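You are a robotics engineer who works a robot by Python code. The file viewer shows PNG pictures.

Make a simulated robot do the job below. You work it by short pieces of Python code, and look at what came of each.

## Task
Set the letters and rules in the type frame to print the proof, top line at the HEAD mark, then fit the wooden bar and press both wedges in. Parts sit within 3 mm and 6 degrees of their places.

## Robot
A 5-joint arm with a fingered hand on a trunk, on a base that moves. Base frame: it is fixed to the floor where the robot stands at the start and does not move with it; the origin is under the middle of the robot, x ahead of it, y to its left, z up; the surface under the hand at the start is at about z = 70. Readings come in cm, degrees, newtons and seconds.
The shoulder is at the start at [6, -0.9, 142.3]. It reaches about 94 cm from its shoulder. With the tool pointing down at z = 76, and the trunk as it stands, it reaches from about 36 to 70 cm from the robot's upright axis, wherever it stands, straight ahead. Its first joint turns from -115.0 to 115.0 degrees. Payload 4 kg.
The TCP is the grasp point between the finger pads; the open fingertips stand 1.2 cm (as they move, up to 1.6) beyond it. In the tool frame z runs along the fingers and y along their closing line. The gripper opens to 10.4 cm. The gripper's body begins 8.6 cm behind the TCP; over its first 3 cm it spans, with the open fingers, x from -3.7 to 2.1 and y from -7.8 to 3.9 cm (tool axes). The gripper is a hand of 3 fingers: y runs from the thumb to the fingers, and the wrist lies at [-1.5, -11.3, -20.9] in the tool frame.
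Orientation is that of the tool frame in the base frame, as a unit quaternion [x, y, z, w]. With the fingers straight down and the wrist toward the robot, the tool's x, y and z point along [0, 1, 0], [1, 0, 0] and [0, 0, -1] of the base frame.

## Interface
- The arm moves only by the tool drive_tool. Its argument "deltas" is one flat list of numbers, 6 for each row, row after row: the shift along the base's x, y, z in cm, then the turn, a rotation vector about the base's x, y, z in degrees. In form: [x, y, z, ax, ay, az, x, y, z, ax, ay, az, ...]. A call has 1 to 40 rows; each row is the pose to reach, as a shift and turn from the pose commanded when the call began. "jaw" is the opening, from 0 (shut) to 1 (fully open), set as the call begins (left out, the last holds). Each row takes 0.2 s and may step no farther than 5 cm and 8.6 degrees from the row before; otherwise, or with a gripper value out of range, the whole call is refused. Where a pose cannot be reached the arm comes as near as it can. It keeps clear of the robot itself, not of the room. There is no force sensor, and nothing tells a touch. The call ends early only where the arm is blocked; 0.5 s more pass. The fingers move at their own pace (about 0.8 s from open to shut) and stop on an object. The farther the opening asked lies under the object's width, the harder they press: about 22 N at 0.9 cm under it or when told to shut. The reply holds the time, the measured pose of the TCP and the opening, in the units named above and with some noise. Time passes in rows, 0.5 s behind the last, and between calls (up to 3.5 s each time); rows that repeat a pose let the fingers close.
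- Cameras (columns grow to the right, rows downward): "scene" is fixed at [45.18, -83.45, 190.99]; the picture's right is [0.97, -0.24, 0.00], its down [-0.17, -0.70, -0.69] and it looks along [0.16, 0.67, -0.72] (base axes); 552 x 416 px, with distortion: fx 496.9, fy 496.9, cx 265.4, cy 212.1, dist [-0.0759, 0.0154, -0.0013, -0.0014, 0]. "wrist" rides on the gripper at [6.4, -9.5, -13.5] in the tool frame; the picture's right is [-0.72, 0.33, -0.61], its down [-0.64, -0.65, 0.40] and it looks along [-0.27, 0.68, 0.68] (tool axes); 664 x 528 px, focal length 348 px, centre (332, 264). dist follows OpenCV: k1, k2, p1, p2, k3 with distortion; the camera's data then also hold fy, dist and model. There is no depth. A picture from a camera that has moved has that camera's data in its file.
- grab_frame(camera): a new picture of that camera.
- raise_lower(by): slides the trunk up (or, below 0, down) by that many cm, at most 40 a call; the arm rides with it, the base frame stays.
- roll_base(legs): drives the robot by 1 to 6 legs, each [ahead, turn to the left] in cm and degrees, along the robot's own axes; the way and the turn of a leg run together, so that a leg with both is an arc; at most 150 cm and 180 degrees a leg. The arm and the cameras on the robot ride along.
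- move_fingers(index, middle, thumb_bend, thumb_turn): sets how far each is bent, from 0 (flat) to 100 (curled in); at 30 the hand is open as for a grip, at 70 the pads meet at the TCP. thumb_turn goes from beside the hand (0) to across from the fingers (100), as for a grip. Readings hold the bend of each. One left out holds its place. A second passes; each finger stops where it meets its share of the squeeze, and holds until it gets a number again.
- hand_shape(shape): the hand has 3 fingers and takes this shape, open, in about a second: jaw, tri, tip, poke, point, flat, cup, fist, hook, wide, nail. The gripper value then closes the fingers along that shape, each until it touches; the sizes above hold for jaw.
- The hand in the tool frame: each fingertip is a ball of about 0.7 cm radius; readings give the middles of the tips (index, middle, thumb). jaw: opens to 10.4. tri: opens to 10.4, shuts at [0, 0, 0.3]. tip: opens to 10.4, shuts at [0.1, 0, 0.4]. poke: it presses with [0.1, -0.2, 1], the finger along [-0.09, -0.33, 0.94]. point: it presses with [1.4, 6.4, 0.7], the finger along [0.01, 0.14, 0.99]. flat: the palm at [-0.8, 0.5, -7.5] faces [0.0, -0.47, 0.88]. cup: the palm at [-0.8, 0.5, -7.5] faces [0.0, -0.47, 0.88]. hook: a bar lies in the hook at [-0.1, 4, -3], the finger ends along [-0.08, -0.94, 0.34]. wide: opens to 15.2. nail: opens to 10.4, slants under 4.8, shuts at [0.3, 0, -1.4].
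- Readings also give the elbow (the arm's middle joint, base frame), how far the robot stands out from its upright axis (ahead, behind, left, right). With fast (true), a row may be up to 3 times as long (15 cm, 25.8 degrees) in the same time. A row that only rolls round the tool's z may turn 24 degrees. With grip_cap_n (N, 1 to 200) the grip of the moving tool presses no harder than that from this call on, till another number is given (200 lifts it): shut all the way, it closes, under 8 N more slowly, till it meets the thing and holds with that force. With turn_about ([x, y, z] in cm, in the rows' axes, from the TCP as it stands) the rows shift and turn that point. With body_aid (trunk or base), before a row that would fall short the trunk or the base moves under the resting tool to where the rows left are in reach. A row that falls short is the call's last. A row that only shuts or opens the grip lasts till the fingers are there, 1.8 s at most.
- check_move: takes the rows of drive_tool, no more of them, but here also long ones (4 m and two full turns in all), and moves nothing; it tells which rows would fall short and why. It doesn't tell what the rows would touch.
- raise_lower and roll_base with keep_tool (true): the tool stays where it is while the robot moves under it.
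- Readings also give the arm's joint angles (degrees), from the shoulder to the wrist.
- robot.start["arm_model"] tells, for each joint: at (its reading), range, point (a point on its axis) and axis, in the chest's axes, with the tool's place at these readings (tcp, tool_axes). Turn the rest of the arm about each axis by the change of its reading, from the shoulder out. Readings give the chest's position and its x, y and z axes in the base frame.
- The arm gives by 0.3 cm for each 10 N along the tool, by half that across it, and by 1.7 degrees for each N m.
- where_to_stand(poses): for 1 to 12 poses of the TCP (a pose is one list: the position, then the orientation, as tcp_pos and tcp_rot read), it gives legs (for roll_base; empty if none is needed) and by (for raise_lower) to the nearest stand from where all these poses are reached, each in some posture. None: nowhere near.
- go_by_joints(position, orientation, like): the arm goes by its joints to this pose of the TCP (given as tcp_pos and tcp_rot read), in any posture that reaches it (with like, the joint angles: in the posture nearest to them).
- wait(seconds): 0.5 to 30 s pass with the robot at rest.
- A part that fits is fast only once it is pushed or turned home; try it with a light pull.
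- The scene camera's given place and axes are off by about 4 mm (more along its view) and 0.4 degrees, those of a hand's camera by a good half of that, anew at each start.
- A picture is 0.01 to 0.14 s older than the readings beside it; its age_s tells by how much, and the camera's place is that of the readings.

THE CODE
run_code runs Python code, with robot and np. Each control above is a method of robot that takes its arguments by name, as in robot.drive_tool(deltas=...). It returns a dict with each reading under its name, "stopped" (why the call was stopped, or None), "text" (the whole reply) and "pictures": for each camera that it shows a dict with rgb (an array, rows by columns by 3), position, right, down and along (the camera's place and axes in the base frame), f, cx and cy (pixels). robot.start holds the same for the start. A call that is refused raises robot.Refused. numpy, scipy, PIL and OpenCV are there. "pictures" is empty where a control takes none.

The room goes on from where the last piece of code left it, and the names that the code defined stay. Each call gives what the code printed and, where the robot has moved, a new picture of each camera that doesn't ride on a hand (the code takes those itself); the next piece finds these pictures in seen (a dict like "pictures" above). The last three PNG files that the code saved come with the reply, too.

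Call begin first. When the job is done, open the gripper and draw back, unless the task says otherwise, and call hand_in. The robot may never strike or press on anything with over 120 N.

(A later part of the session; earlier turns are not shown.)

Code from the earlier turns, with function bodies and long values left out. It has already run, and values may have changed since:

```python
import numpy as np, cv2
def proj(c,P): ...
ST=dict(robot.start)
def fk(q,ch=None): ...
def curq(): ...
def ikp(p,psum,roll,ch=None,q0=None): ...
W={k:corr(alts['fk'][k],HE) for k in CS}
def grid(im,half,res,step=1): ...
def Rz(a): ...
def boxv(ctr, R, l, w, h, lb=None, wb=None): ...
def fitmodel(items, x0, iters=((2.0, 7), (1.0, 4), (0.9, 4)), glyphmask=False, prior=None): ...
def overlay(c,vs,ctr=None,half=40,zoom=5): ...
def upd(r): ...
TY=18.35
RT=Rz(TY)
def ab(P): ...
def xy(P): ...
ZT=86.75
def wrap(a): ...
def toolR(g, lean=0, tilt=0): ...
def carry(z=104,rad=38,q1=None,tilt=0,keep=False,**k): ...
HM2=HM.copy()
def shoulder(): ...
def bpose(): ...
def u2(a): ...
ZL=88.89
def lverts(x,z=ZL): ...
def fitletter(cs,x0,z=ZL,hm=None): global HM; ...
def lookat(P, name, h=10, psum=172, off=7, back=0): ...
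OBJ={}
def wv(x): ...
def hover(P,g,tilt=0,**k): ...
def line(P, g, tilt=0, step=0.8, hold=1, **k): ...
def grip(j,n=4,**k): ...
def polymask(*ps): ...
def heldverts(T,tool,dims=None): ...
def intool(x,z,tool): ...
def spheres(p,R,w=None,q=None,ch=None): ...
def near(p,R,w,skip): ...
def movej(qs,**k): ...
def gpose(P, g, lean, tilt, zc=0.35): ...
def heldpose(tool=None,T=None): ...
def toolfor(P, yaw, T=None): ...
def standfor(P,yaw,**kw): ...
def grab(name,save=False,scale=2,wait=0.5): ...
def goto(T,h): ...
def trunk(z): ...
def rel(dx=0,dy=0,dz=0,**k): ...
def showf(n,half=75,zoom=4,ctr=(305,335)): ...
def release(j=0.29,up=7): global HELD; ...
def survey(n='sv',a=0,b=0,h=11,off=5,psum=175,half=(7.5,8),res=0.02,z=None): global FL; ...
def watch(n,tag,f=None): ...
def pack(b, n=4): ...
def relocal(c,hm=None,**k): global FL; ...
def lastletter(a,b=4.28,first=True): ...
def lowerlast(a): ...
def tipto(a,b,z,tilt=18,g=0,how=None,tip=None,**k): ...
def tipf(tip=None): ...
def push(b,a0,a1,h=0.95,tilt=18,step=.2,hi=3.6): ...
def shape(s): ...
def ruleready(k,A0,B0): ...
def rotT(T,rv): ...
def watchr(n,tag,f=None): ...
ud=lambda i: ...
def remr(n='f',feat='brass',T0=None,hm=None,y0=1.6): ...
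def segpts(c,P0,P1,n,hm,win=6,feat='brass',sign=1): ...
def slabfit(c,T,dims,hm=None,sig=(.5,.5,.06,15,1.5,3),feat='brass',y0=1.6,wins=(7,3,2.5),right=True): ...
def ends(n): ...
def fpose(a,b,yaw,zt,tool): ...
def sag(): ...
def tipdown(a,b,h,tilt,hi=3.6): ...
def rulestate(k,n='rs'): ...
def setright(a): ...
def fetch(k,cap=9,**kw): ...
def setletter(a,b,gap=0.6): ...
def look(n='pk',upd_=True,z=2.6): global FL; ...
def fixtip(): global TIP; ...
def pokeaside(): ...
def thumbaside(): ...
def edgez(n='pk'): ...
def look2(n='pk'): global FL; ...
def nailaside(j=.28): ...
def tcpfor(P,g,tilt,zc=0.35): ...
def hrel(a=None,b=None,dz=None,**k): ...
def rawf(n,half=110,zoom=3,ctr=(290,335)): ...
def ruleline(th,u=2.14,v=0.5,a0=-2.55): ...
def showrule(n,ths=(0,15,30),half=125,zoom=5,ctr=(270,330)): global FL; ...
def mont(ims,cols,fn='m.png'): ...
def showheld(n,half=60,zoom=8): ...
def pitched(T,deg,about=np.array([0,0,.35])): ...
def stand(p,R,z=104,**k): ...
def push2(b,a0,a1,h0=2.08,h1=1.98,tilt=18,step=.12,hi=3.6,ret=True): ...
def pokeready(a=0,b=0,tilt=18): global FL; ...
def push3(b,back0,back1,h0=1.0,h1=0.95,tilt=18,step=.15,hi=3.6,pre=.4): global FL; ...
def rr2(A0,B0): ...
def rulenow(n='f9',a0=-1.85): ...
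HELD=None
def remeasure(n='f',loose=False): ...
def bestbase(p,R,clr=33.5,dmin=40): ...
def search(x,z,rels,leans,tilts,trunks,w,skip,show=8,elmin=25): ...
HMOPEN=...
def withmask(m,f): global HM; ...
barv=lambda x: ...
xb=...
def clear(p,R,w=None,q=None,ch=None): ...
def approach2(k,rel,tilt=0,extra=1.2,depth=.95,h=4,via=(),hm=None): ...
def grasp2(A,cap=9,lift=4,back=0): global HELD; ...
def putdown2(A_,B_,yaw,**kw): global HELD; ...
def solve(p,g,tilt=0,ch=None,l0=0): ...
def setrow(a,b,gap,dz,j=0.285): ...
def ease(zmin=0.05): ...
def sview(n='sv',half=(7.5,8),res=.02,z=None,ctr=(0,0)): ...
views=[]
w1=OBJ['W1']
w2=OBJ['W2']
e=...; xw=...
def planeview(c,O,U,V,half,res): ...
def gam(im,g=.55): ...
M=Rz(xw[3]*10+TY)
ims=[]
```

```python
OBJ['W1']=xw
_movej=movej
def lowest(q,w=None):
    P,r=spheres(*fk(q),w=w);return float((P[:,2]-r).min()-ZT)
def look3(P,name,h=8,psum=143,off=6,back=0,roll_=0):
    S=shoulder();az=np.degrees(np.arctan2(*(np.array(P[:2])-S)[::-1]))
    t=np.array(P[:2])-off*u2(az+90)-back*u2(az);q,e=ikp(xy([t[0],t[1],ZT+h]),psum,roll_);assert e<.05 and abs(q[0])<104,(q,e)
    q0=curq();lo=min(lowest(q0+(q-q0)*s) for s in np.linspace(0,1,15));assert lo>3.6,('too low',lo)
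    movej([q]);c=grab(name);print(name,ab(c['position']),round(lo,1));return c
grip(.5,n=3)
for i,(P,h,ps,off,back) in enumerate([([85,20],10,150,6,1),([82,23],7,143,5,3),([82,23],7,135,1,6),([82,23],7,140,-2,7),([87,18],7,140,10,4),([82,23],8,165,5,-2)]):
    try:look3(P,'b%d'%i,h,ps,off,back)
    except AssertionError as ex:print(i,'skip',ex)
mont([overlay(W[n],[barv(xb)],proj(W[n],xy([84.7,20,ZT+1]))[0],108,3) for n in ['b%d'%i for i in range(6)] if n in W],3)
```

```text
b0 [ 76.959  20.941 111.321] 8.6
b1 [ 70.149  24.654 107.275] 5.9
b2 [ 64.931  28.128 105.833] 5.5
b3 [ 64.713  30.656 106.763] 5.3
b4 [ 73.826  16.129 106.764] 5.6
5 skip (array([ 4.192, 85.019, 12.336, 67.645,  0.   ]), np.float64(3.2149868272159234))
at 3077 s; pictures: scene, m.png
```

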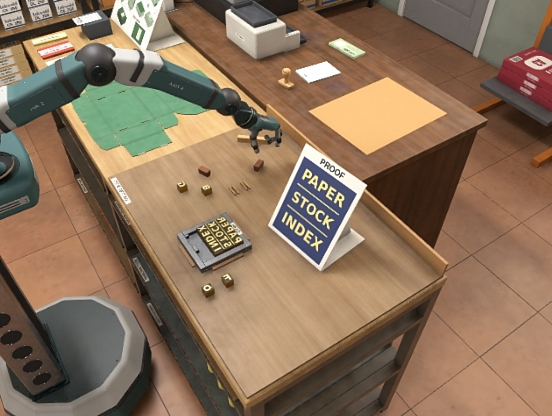

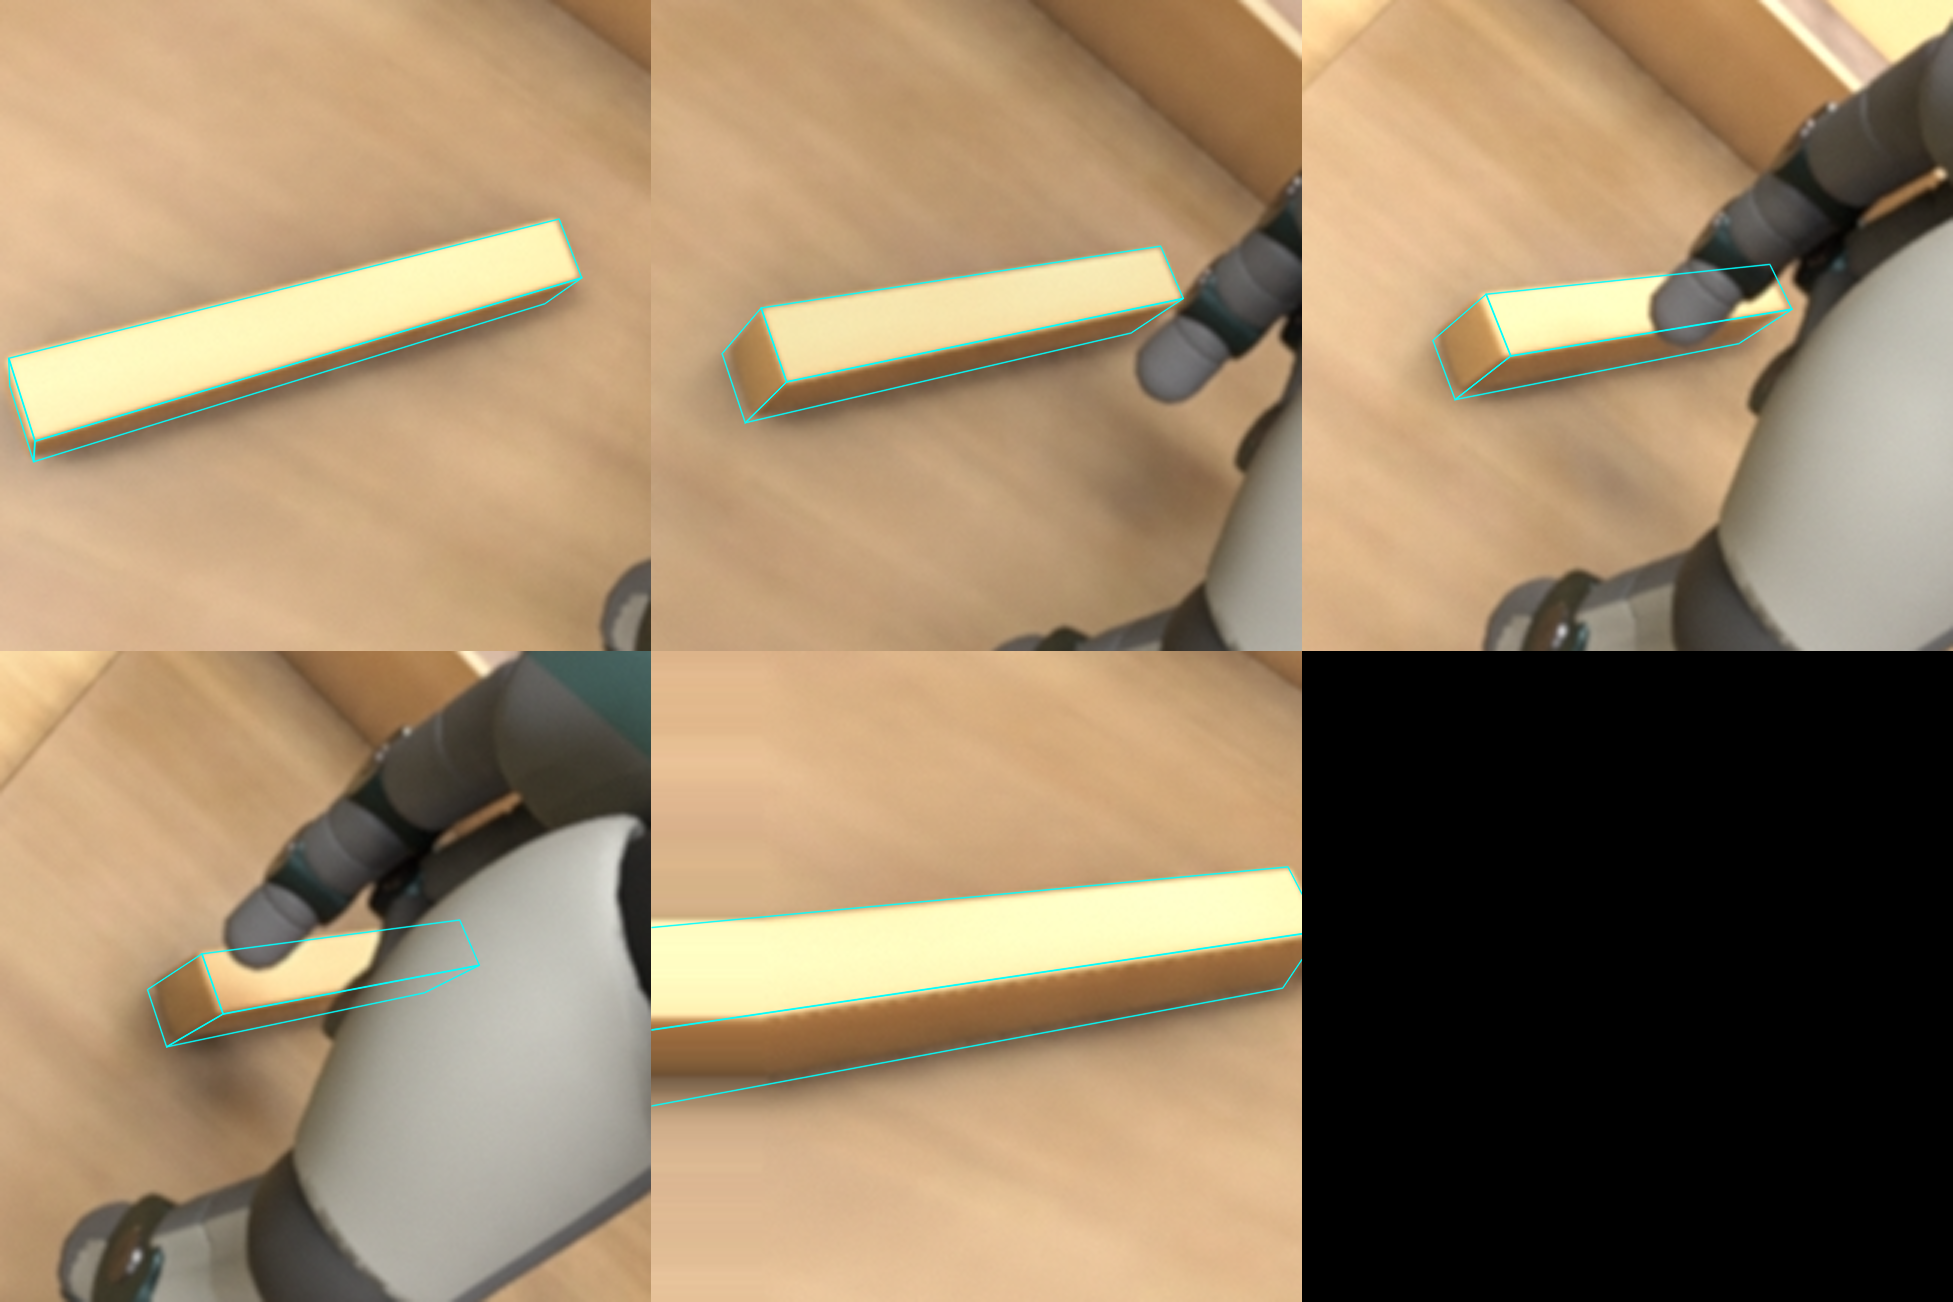

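```python
barv2=lambda x:boxv(xy([x[0],x[1],x[2]]),Rz(x[3]*10+TY),x[4],x[5],x[6])
HMH=polymask([(255,420),(335,370),(320,280),(430,175),(663,200),(663,527),(560,470),(480,360),(330,470),(265,470)])
xb2,e=withmask(HMH,lambda:fitmodel([(W[n],barv2) for n in('b0','b1','b2','b3','b4')],[84.7,19.95,89.05,-4.08,10.87,1.53,2.0],iters=((1.6,6),(1,4),(.9,4))));print('bar',xb2,e)
OBJ['BAR']=xb2[:6]
x2,e=withmask(HMOPEN,lambda:fitmodel([(W['v0'],lambda x:wv([x[0],x[1],89.0,x[2],3.5,1.71,1.1]))],[79.1,7.9,2.85],iters=((3,10),(1.6,6),(1,4))));print('W2',x2,e)
OBJ['W2']=np.array([x2[0],x2[1],89.,x2[2],3.5,1.71,1.1])
print('bar');search([xb2[0],xb2[1],xb2[3]*10+90],88.1,(0,),(-20,-25,-30,-35,-40),(0,),(120,113),3,'BAR')
print('W2');search([x2[0],x2[1],x2[2]*10],88.3,(0,),(0,-5,-10,-15,-20),(0,),(132,120,113),4.8,'W2')
print('W1');search([xw[0],xw[1],xw[3]*10+90],88.3,(0,),(0,-10),(0,),(132,120),3,'W1')
mont([overlay(W['b1'],[barv2(xb2)],None,100,4),overlay(W['v0'],[wv(OBJ['W2'])],None,50,8)],2)
```

```text
bar [84.8   19.952 88.858 -4.084 10.919  1.556  1.801] 5.485569579371607
W2 [79.145  7.993  3.032] 7.075024786375468
bar
0 49.2 -25 0 113 az 20 [ 3. -7.] 10 67.0 [-10.  72.  44.  21. -38.] {'card': 23.93, 'lip': 9.56} {}
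0 49.2 -25 0 120 az 20 [ 3. -7.] 10 67.0 [-10.  81.  38.  18. -38.] {'card': 23.95, 'lip': 9.56} {}
0 49.2 -30 0 120 az 16 [ 3. -1.] 8 64.0 [ -8.  74.  54.   6. -44.] {'card': 25.8, 'lip': 9.56} {}
0 49.2 -30 0 113 az 16 [ 3. -1.] 8 64.0 [ -8.  65.  58.  10. -44.] {'card': 25.79, 'lip': 9.56} {}
0 49.2 -35 0 120 az 12 [3. 5.] 12 62.0 [  0.  71.  62.  -2. -49.] {'card': 27.21, 'lip': 9.56} {}
0 49.2 -35 0 113 az 12 [3. 5.] 12 62.0 [  0.  63.  66.   3. -49.] {'card': 27.21, 'lip': 9.56} {}
0 49.2 -40 0 120 az 9 [ 3. 10.] 9 60.0 [  0.  69.  68.  -9. -54.] {'card': 28.49, 'lip': 9.56} {}
0 49.2 -40 0 113 az 9 [ 3. 10.] 9 60.0 [  0.  60.  72.  -5. -54.] {'card': 28.49, 'lip': 9.56} {}
W2
0 30.3 -5 0 120 az 24 [  3. -24.] 0 66.0 [-24.  76.  46.  21.  -8.] {'card': 12.7, 'lip': 13.16} {}
0 30.3 -10 0 132 az 17 [  3. -15.] 9 62.5 [ -9.  85.  48.   8. -16.] {'card': 14.51, 'lip': 13.38} {}
0 30.3 -5 0 113 az 24 [  3. -24.] 0 66.0 [-24.  68.  50.  25.  -8.] {'card': 12.7, 'lip': 13.16} {}
0 30.3 -10 0 120 az 17 [  3. -15.] 9 62.5 [ -9.  68.  62.  12. -16.] {'card': 14.51, 'lip': 13.38} {}
0 30.3 -15 0 132 az 11 [ 3. -7.] 11 60.0 [  0.  81.  59.   1. -24.] {'card': 16.24, 'lip': 13.54} {}
0 30.3 -10 0 113 az 17 [  3. -15.] 9 62.5 [ -9.  60.  65.  17. -16.] {'card': 14.51, 'lip': 13.38} {}
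0 30.3 -15 0 120 az 11 [ 3. -7.] 11 60.0 [  0.  64.  71.   6. -24.] {'card': 16.24, 'lip': 13.54} {}
0 30.3 -20 0 132 az 6 [3. 1.] 6 58.0 [  0.  78.  65.  -5. -31.] {'card': 17.5, 'lip': 13.63} {}
W1
0 21.7 0 0 132 az 22 [ 3. -9.] 0 48.0 [-22.  67.  94. -18.  -0.] {'card': 25.82, 'lip': 28.95} {}
0 21.7 0 0 120 az 22 [ 3. -9.] 0 48.0 [-22.  49. 103.  -9.  -0.] {'card': 25.82, 'lip': 28.95} {}
0 21.7 -10 0 132 az 9 [3. 5.] 9 44.0 [  0.  65. 102. -25. -16.] {'card': 27.63, 'lip': 29.26} {}
0 21.7 -10 0 120 az 9 [3. 5.] 9 44.0 [  0.  46. 112. -16. -16.] {'card': 27.63, 'lip': 29.26} {}
at 3077 s; pictures: m.png
```

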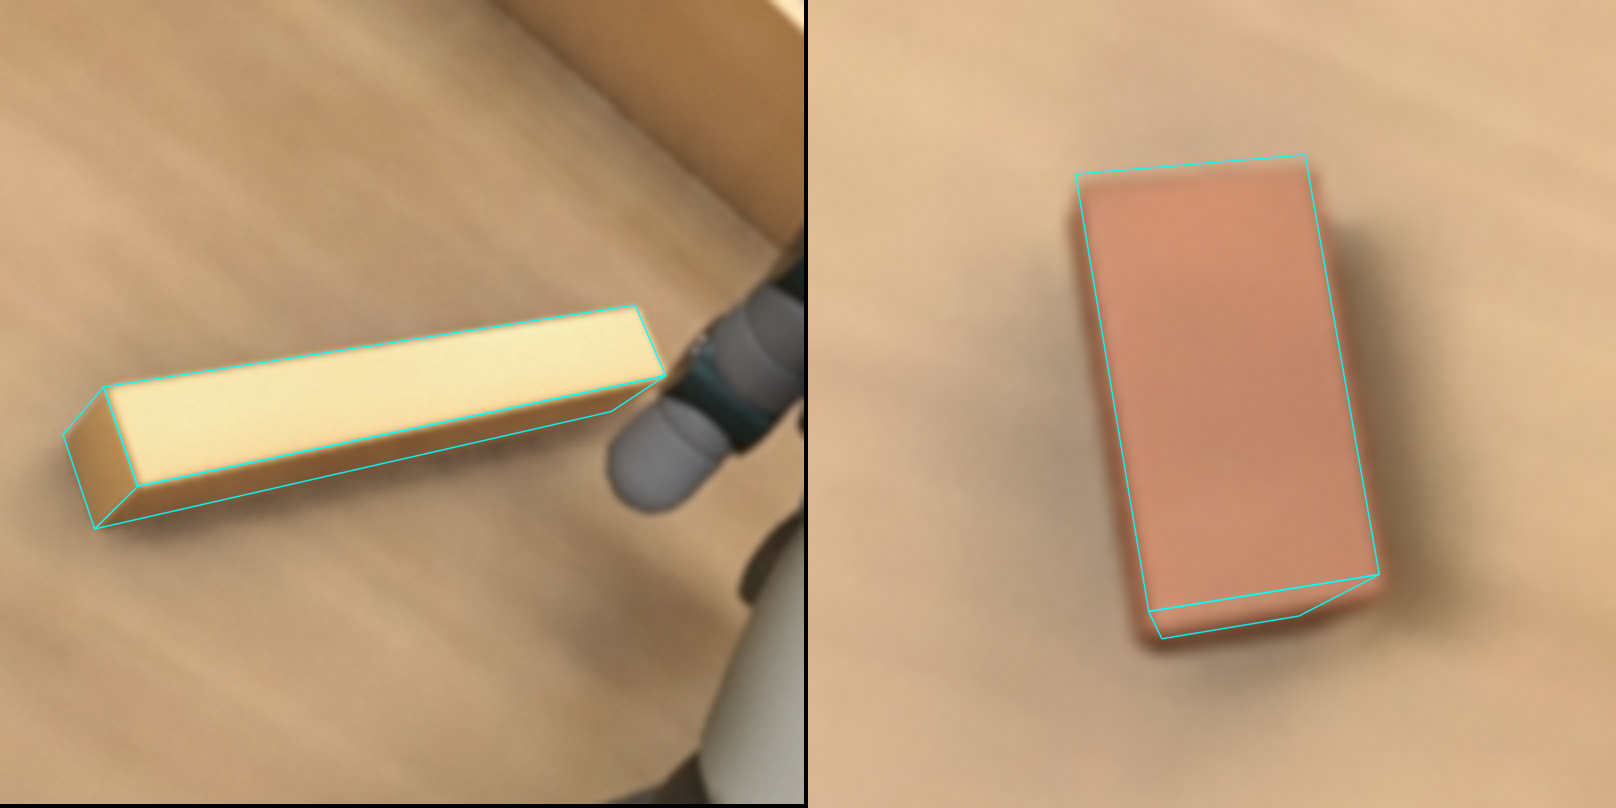

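```python
q,e=ikp(xy([78,14,ZT+14]),143,0);movej([q]);carry(104,47,q1=0);shape('jaw');shape('tri');grip(.5,n=3)
goto([2.6,-1],8);print(bpose())
look3([79.1,8],'v2',h=7,psum=140,off=6,back=5)
look3([79.1,8],'v3',h=7,psum=143,off=0.5,back=7)
wv2=lambda x:wv([x[0],x[1],x[3],x[2],3.5,1.74,1.1])
x2,e=withmask(HMH,lambda:fitmodel([(W[n],wv2) for n in('v0','v2','v3')],[79.1,8,3.03,88.9],iters=((2,8),(1.3,5),(1,4))));print('W2',x2,e)
OBJ['W2']=np.array([x2[0],x2[1],x2[3],x2[2],3.5,1.74,1.1])
BD=(1.556,10.92,1.95);gb=wrap(xb2[3]*10+90)
hover(tcpfor([xb2[0]-2,xb2[1]-1,ZT+12],gb,0),gb,0,jaw=.29);l=hover(tcpfor([xb2[0],xb2[1],ZT+6.5],gb,0),gb,0);c=grab('ap');print(l,curq())
mont([overlay(W['v2'],[wv2(x2)],None,45,7),overlay(W['v3'],[wv2(x2)],None,45,7),overlay(c,[barv2(xb2)],None,105,3)],3)
```

```text
jaw [[0.46, 5.9, 0.22], [-1.01, 5.96, 0.41], [-0.01, -5.97, 0.1]] [31.0, 30.0, 34.0, 97.0]
tri [[0.86, 5.9, 0.24], [-0.92, 5.95, 0.35], [-0.01, -5.97, 0.1]] [31.0, 30.0, 34.0, 97.0]
[ 2.898 -0.824  5.898]
v2 [ 64.707   7.461 106.764] 5.8
v3 [ 62.315  11.897 107.275] 5.8
W2 [79.062  7.863  3.065 89.042] 9.505442706067786
-29.494323974019707 [-10.   67.4  57.5   9.2 -43.5]
at 3116 s; pictures: scene, m.png
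```

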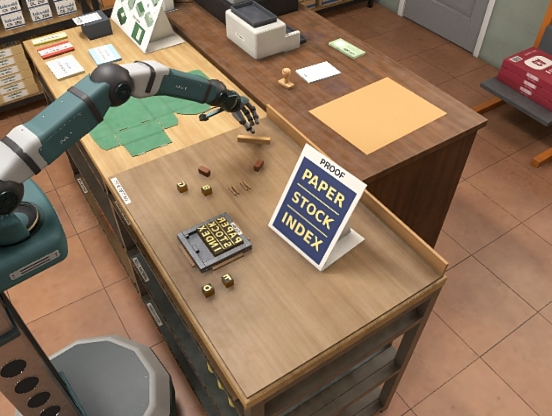

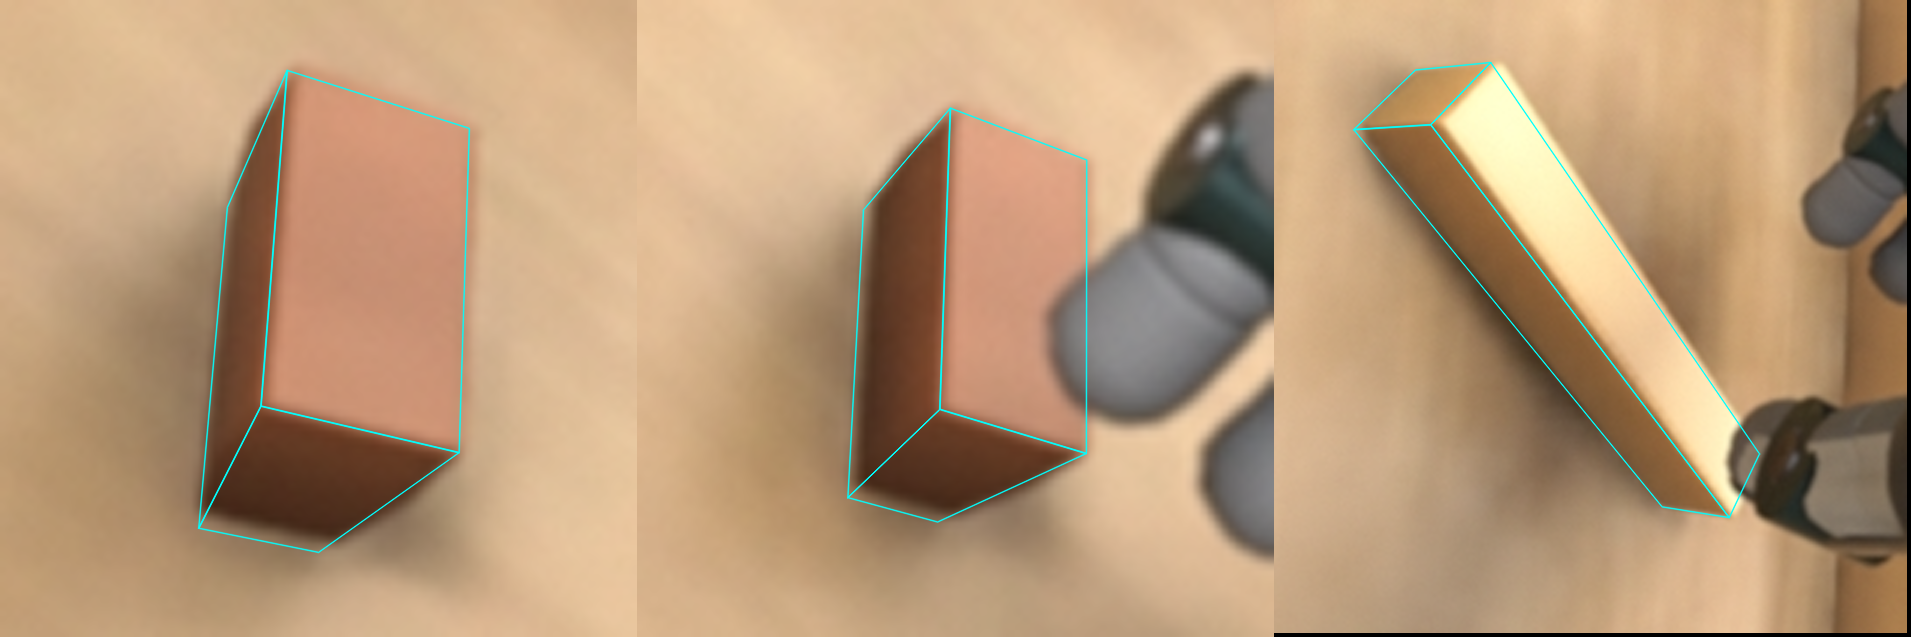

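```python
yb,e=withmask(HMH,lambda:fitmodel([(c,lambda x:barv2([x[0],x[1],88.9,x[2],10.92,1.556,1.85]))],[xb2[0],xb2[1],xb2[3]],iters=((1.6,6),(1,4))));print(yb,e)
def graspbox(k,y,ztop,dims,rel_,depth,w,cap=8,lift=4,xo=0.,tilt=0):
    global HELD
    g=wrap(y[2]+rel_);P=tcpfor(np.r_[np.array(y[:2])+xo*u2(g+90),ztop-depth],g,tilt);up=np.array([0,0,1.])
    line(P+up*2.4,g,tilt,step=.8,jaw=w);line(P+up*.8,g,tilt,step=.4);print('sag',sag());l=line(P,g,tilt,step=.25);c=grab('g0');print('sag',sag())
    Ta=intool(y,ztop,c['tool']);half=int(max(55,dims[1]*13,dims[0]*13));z=max(2,660//(2*half+1));sh=lambda c:overlay(c,[heldverts(Ta,c['tool'],dims)],(315,335),half,z)
    ims=[sh(c)];r=grip(0,n=8,grip_cap_n=cap);c=grab('g1');ims.append(sh(c))
    line(P+up*1.2,g,tilt,step=.3);line(P+up*lift,g,tilt);c=grab('g2');ims.append(sh(c))
    print('lean',round(l,1),'width',r['grip_width'],ST['grip_width'],ST['fingertips'])
    HELD=dict(k=k,rel=rel_,tilt=tilt,lean=l,T=Ta,w=w*10.4,dims=dims);return ims
ims=graspbox('BAR',[yb[0],yb[1],wrap(yb[2]*10+90)],88.9,(1.556,10.92,1.9),0,.75,.28,cap=7)
mont(ims,3)
```

```text
[84.9   19.995 -4.125] 18.429107203693135
sag [0.018 0.148 0.129]
sag [-0.09  -0.025  0.146]
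lean -29.0 width 1.19 1.2 [[0.92, 0.93, 0.41], [-0.85, 1.05, 0.43], [-0.02, -1.68, 0.35]]
at 3126 s; pictures: scene, m.png
```

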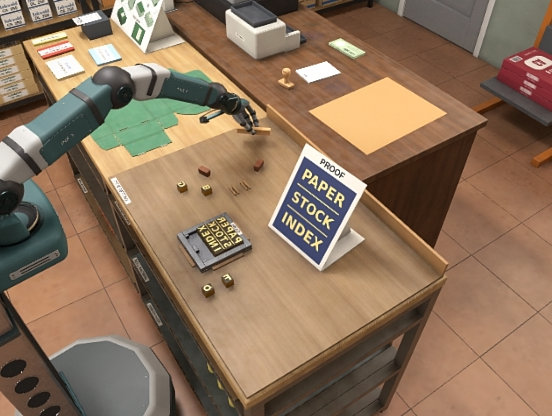

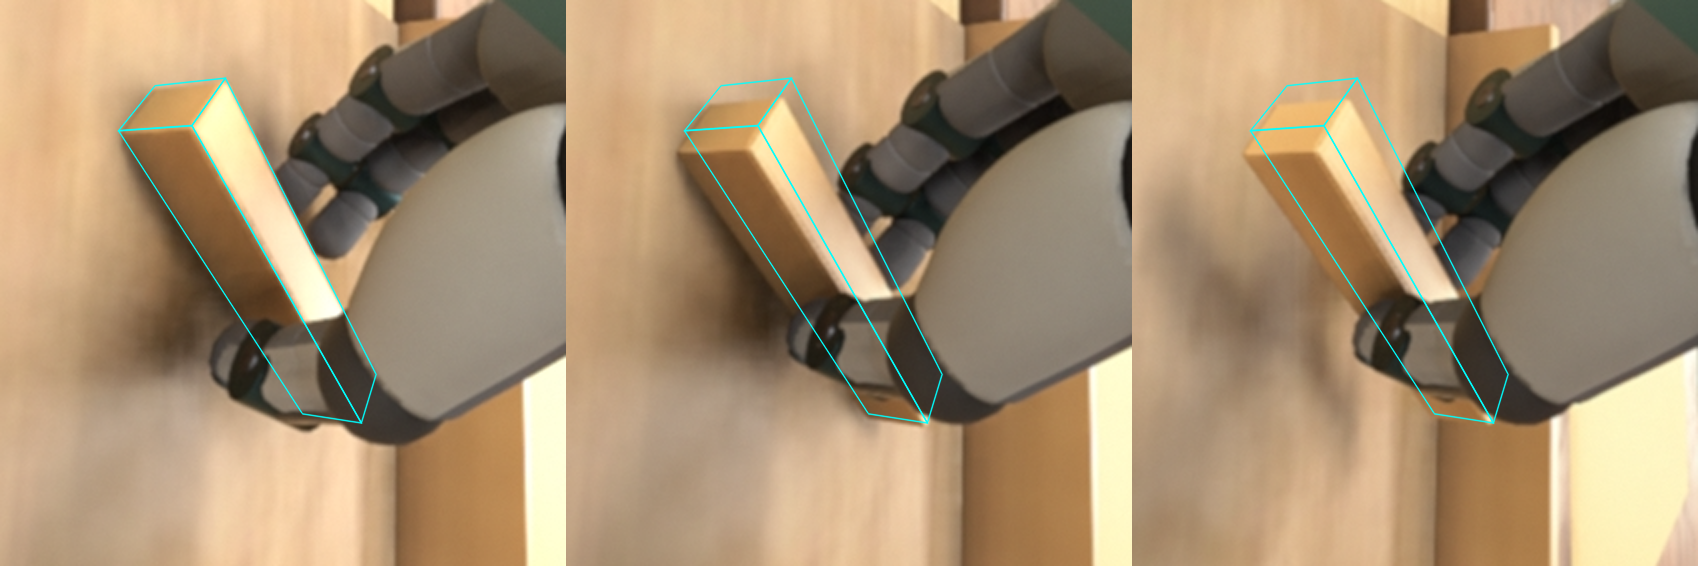

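```python
def putbox(A_,B_,yaw,ztop,**kw):
    global HELD
    k=HELD['k'];tilt=HELD['tilt'];dims=HELD['dims'];print('stand',np.round(standfor([A_,B_,ztop],yaw,**kw),2),bpose())
    P,g=toolfor([A_,B_,ztop],yaw);up=np.array([0,0,1.]);nr=near(xy(P),toolR(g,HELD['lean'],tilt),HELD['w'],k);print('near',nr);assert not nr
    hover([P[0],P[1],102],g,tilt);hover(P+up*4,g,tilt)
    l=line(P+up*.7,g,tilt);print(sag());line(P,g,tilt,step=.12);print('lean',round(l,1),HELD['lean'],'pose',heldpose(),sag());assert heldpose()[4]<4
    half=int(max(55,dims[1]*13,dims[0]*13));z=max(2,660//(2*half+1))
    c=grab('p0');ims=[overlay(c,[heldverts(HELD['T'],c['tool'],dims)],(315,335),half,z)];v=heldverts(HELD['T'],c['tool'],dims)
    grip((HELD['w']-.1)/10.4,n=5);line(P+up*3,g,tilt,step=.5);line(P+up*6,g,tilt,step=1.5);c=grab('p1');HELD=None
    return ims+[overlay(c,[v],None,half,z)]
rel(dx=-4,dy=-3,dz=5,step=1.2)
ims=putbox(56,-43,0,88.8);OBJ['BAR']=np.array([56,-43,88.8,9,10.92,1.556]);mont(ims,2)
```

```text
stand [ 0.04 57.27] [-9.256 -4.495 15.003]
near {}
[-0.075 -0.128  0.013]
lean -29.1 -29.04855196168179 pose [ 56.    -43.     88.8    -0.      0.049] [0.125 0.055 0.294]
at 3150 s; pictures: scene, m.png
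```

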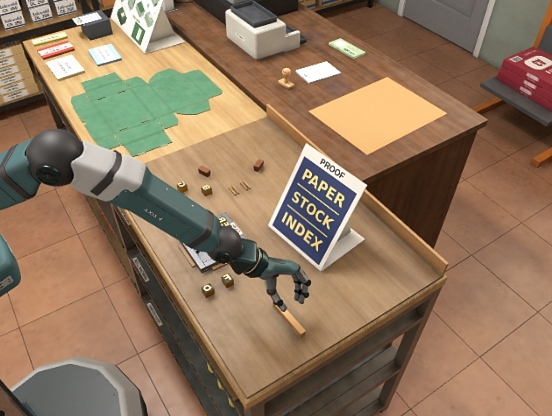

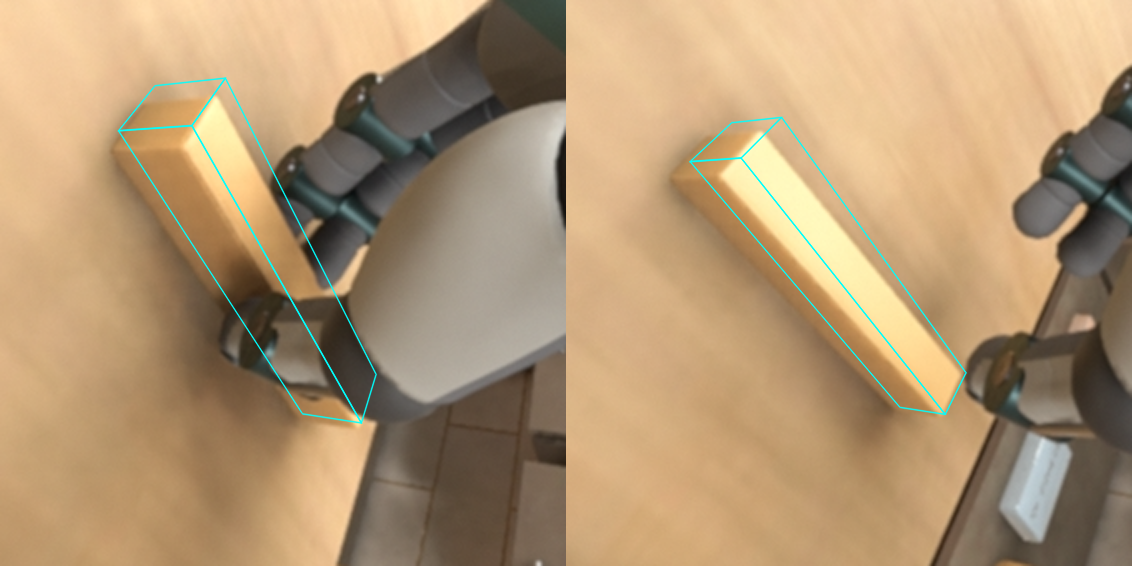

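```python
WD=(1.72,3.5,2.05)
rel(dz=5,step=2);carry(104,47);shape('jaw');shape('tip')
x=OBJ['W1'];y=[x[0],x[1],wrap(x[3]*10+90)];p,R_=gpose([y[0],y[1],88.4],y[2],0,0);print(near(p,R_,3.1,'W1'),stand(p,R_),bpose())
hover([y[0],y[1],102],y[2],0,jaw=.3);hover(tcpfor([y[0],y[1],ZL+6],y[2],0),y[2],0);c=grab('ap')
wv3=lambda x:wv([x[0],x[1],88.97,x[2],3.5,1.72,1.15])
x3,e=withmask(HM2,lambda:fitmodel([(c,wv3)],[x[0],x[1],x[3]],iters=((1.8,6),(1,4))));print(x3,e);assert np.hypot(*(x3[:2]-x[:2]))<.5
y=[x3[0],x3[1],wrap(x3[2]*10+90)];ims=[overlay(c,[wv3(x3)],None,55,5)]
ims+=graspbox('W1',y,88.97,WD,0,.55,.3,cap=7)
mont(ims,2)
```

```text
jaw [[0.56, 5.96, 0.26], [-1.11, 5.92, 0.43], [-0.01, -5.99, 0.23]] [30.0, 30.0, 30.0, 97.0]
tip [[0.13, 5.79, 0.2], [-0.93, -0.34, -4.66], [-0.04, -6.01, 0.22]] [30.0, 93.0, 30.0, 97.0]
{} (np.float64(0.1329510947926091), np.float64(49.483417926526734)) [  1.539  -7.622 -14.927]
[63.387 14.535 -6.787] 6.79420484624067
sag [-0.023  0.068  0.136]
sag [0.082 0.11  0.052]
lean -0.3 width 0.88 0.88 [[-0.04, 1.34, 0.56], [-0.92, -0.23, -5.87], [0.07, -1.43, 0.26]]
at 3188 s; pictures: scene, m.png
```

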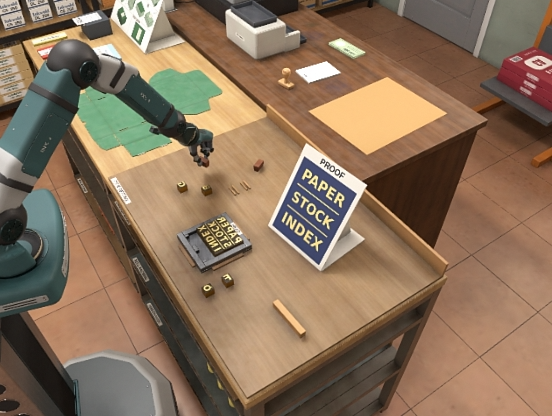

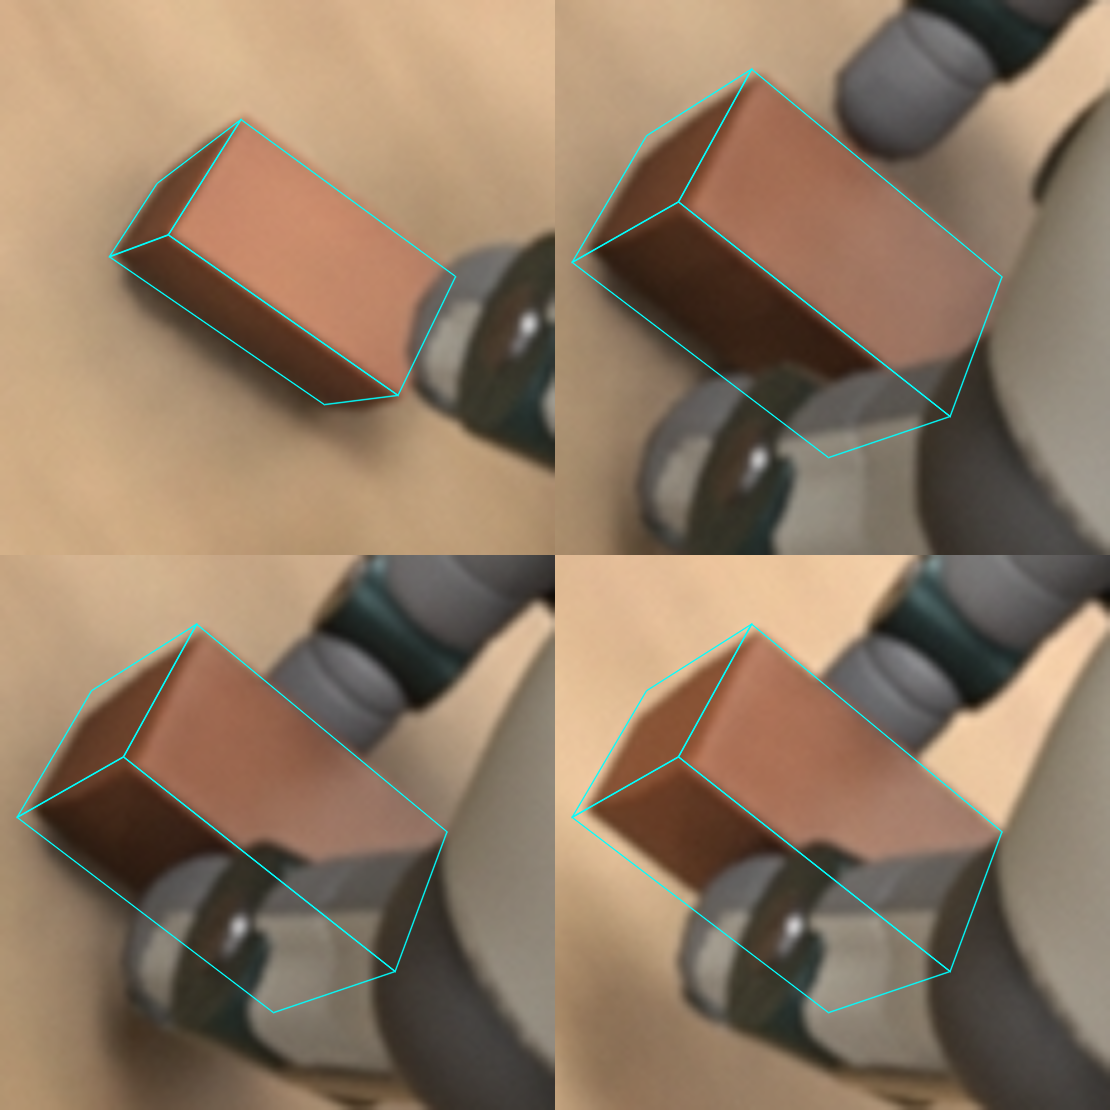

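```python
rel(dz=5,step=1.5)
ims=putbox(63.5,-43,0,88.98);OBJ['W1']=np.array([63.5,-43,88.98,9,3.5,1.72,1.15])
rel(dz=5,step=2)
x=OBJ['W2'];y=[x[0],x[1],x[3]*10];p,R_=gpose([y[0],y[1],88.4],y[2],-10,0)
carry(104,47,keep=True);carry(104,47,q1=0);T_,h_,d_=bestbase(p,R_);print(T_,h_,d_);goto(T_,h_);print(bpose())
hover([y[0]-3,y[1]-1,101],y[2],0,jaw=.47);l=hover(tcpfor([y[0],y[1],ZL+5.5],y[2],0),y[2],0);c=grab('ap');print(l,curq())
x3,e=withmask(HM2,lambda:fitmodel([(c,wv3)],[x[0],x[1],x[3]],iters=((1.8,6),(1,4))));print(x3,e);ims.append(overlay(c,[wv3(x3)],None,55,5));mont(ims,3)
```

```text
stand [ 0.24 50.72] [  1.435 -37.762 -89.977]
near {}
[ 0.113 -0.084  0.201]
lean -0.4 -0.33040345762166706 pose [ 63.5   -43.     88.98    0.      0.067] [ 0.173 -0.084  0.185]
[  2.697 -15.917] 8.83480830303273 62.5
[  2.638 -15.298  10.278]
-10.379476360127677 [ -6.9  60.7  65.6  15.4 -17. ]
[79.044  7.832  3.07 ] 6.029394399638979
at 3237 s; pictures: scene, m.png
```

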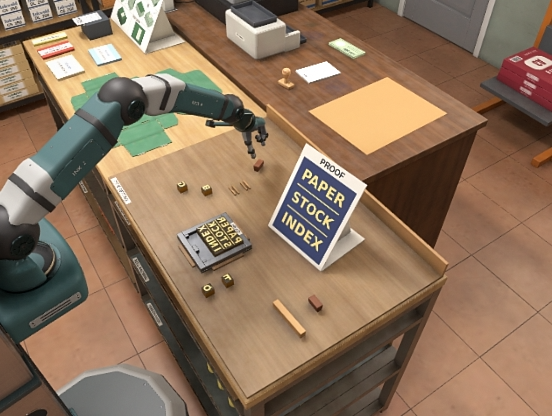

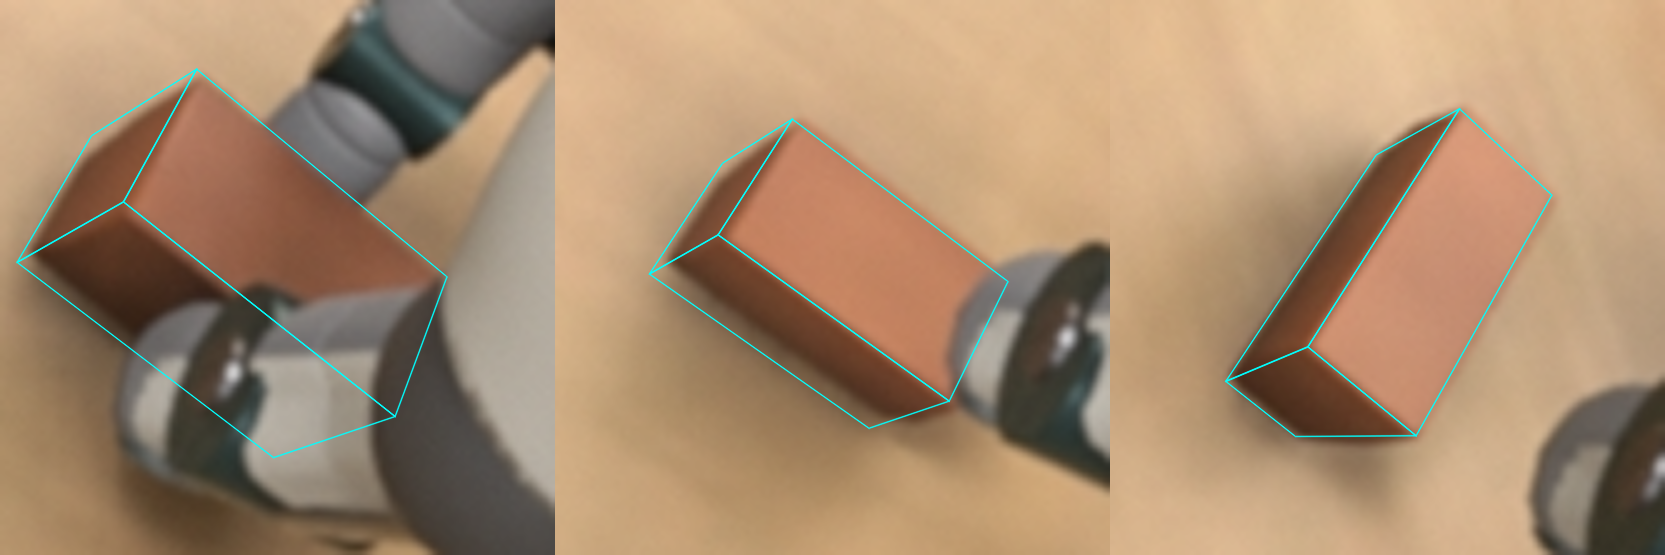

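```python
ims=graspbox('W2',[x3[0],x3[1],x3[2]*10],88.97,(3.5,1.72,2.15),0,.6,.46,cap=8)
assert ST['grip_width']>2.5
rel(dx=-3,dz=6,step=1.5)
ims+=putbox(48,-42,90,88.95);OBJ['W2']=np.array([48,-42,88.95,9,3.5,1.72,1.15]);mont(ims,3)
```

```text
sag [-0.057  0.03   0.125]
sag [-0.074  0.026  0.123]
lean -10.4 width 3.13 3.13 [[-0.01, 2.22, 0.44], [-0.79, -0.3, -5.77], [-0.03, -2.38, 0.23]]
stand [-0.03 41.57] [ 38.638 -99.156 116.342]
near {}
[-0.062 -0.054 -0.049]
lean -10.3 -10.416389922017856 pose [ 48.    -42.     88.95   90.      0.116] [-0.056 -0.027 -0.04 ]
at 3288 s; pictures: scene, m.png
```

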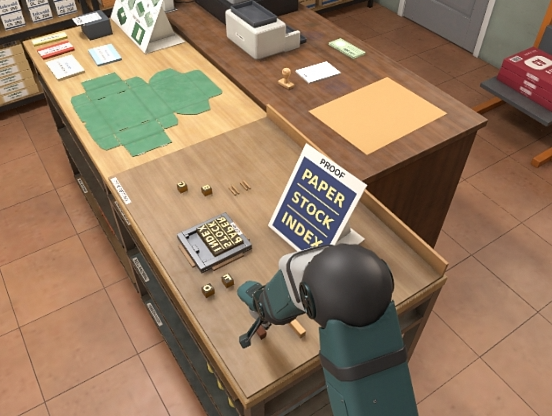

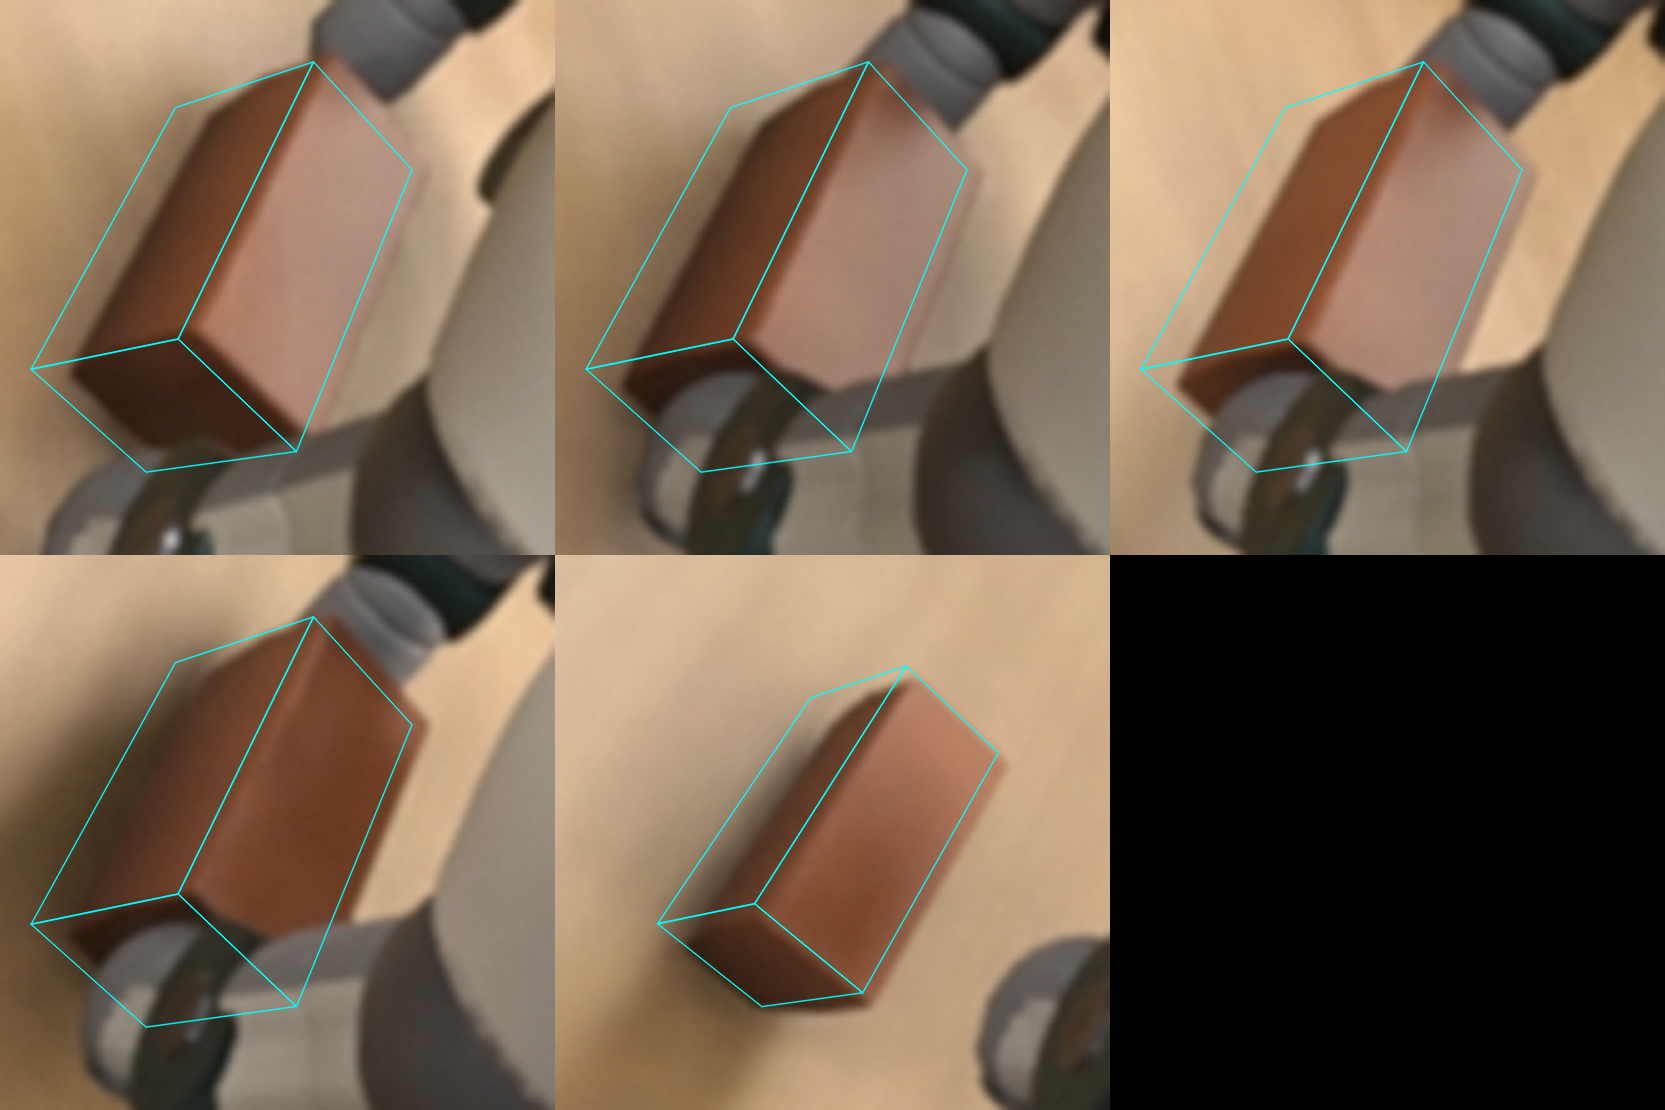

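```python
rel(dz=6,step=2);carry(104,47);trunk(132)
p,R_=gpose([55.7,-43,88.5],93,0,0);print(stand(p,R_),bpose())
shape('jaw');grip(1,n=3);r=upd(robot.hand_shape(shape='wide'));r=upd(robot.wait(seconds=2));print(r['fingertips'],r['grip_width'],r['bend'])
for j in(.82,.68,.82):
    r=grip(j,n=5,grip_cap_n=200);print(j,r['fingertips'],r['grip_width'],r['bend'])
look3([55.7,-43],'c0',h=9,psum=143,off=5,back=6)
look3([55.7,-43],'c1',h=9,psum=150,off=3,back=1)
look3([55.7,-43],'c2',h=9,psum=143,off=9,back=5)
xb3,e=withmask(HMOPEN,lambda:fitmodel([(W[n],barv2) for n in('c0','c1','c2')],[55.65,-43,88.85,9.3,10.92,1.55,2.],iters=((2.5,9),(1.4,5),(.9,4))));print('bar',xb3,e)
mont([overlay(W[n],[barv2(xb3)],None,108,3) for n in('c0','c1','c2')],3)
```

```text
trunk 131.95000000000002 [68.0, -81.89, 131.88] None
(np.float64(0.08694150334734915), np.float64(41.09168721305432)) [ 64.739 -98.795 144.271]
jaw [[0.57, 5.59, 0.41], [-1.11, 5.91, 0.44], [-0.04, -5.9, 0.19]] [31.0, 30.0, 30.0, 97.0]
[[0.61, 8.26, -1.4], [-1.18, 8.26, -1.47], [0.03, -8.48, -1.59]] 15.15 [14.0, 16.0, 0.0, 100.0]
0.82 [[0.7, 6.85, -0.29], [-1.12, 6.91, -0.18], [0.01, -6.87, -0.41]] 12.5 [25.0, 25.0, 0.0, 100.0]
0.68 [[0.63, 5.76, 0.39], [-1.14, 5.88, 0.33], [-0.01, -5.93, 0.17]] 9.75 [31.0, 30.0, 34.0, 98.0]
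0.82 [[0.56, 6.83, -0.07], [-1.07, 6.94, -0.14], [0.01, -6.94, -0.43]] 12.02 [23.0, 25.0, 0.0, 100.0]
c0 [ 54.583 -57.619 109.275] 7.9
c1 [ 52.699 -51.412 110.321] 7.1
c2 [ 57.839 -55.753 109.275] 7.1
bar [ 55.651 -42.935  88.848   9.321  10.977   1.494   2.231] 6.486155529444998
at 3346 s; pictures: scene, m.png
```

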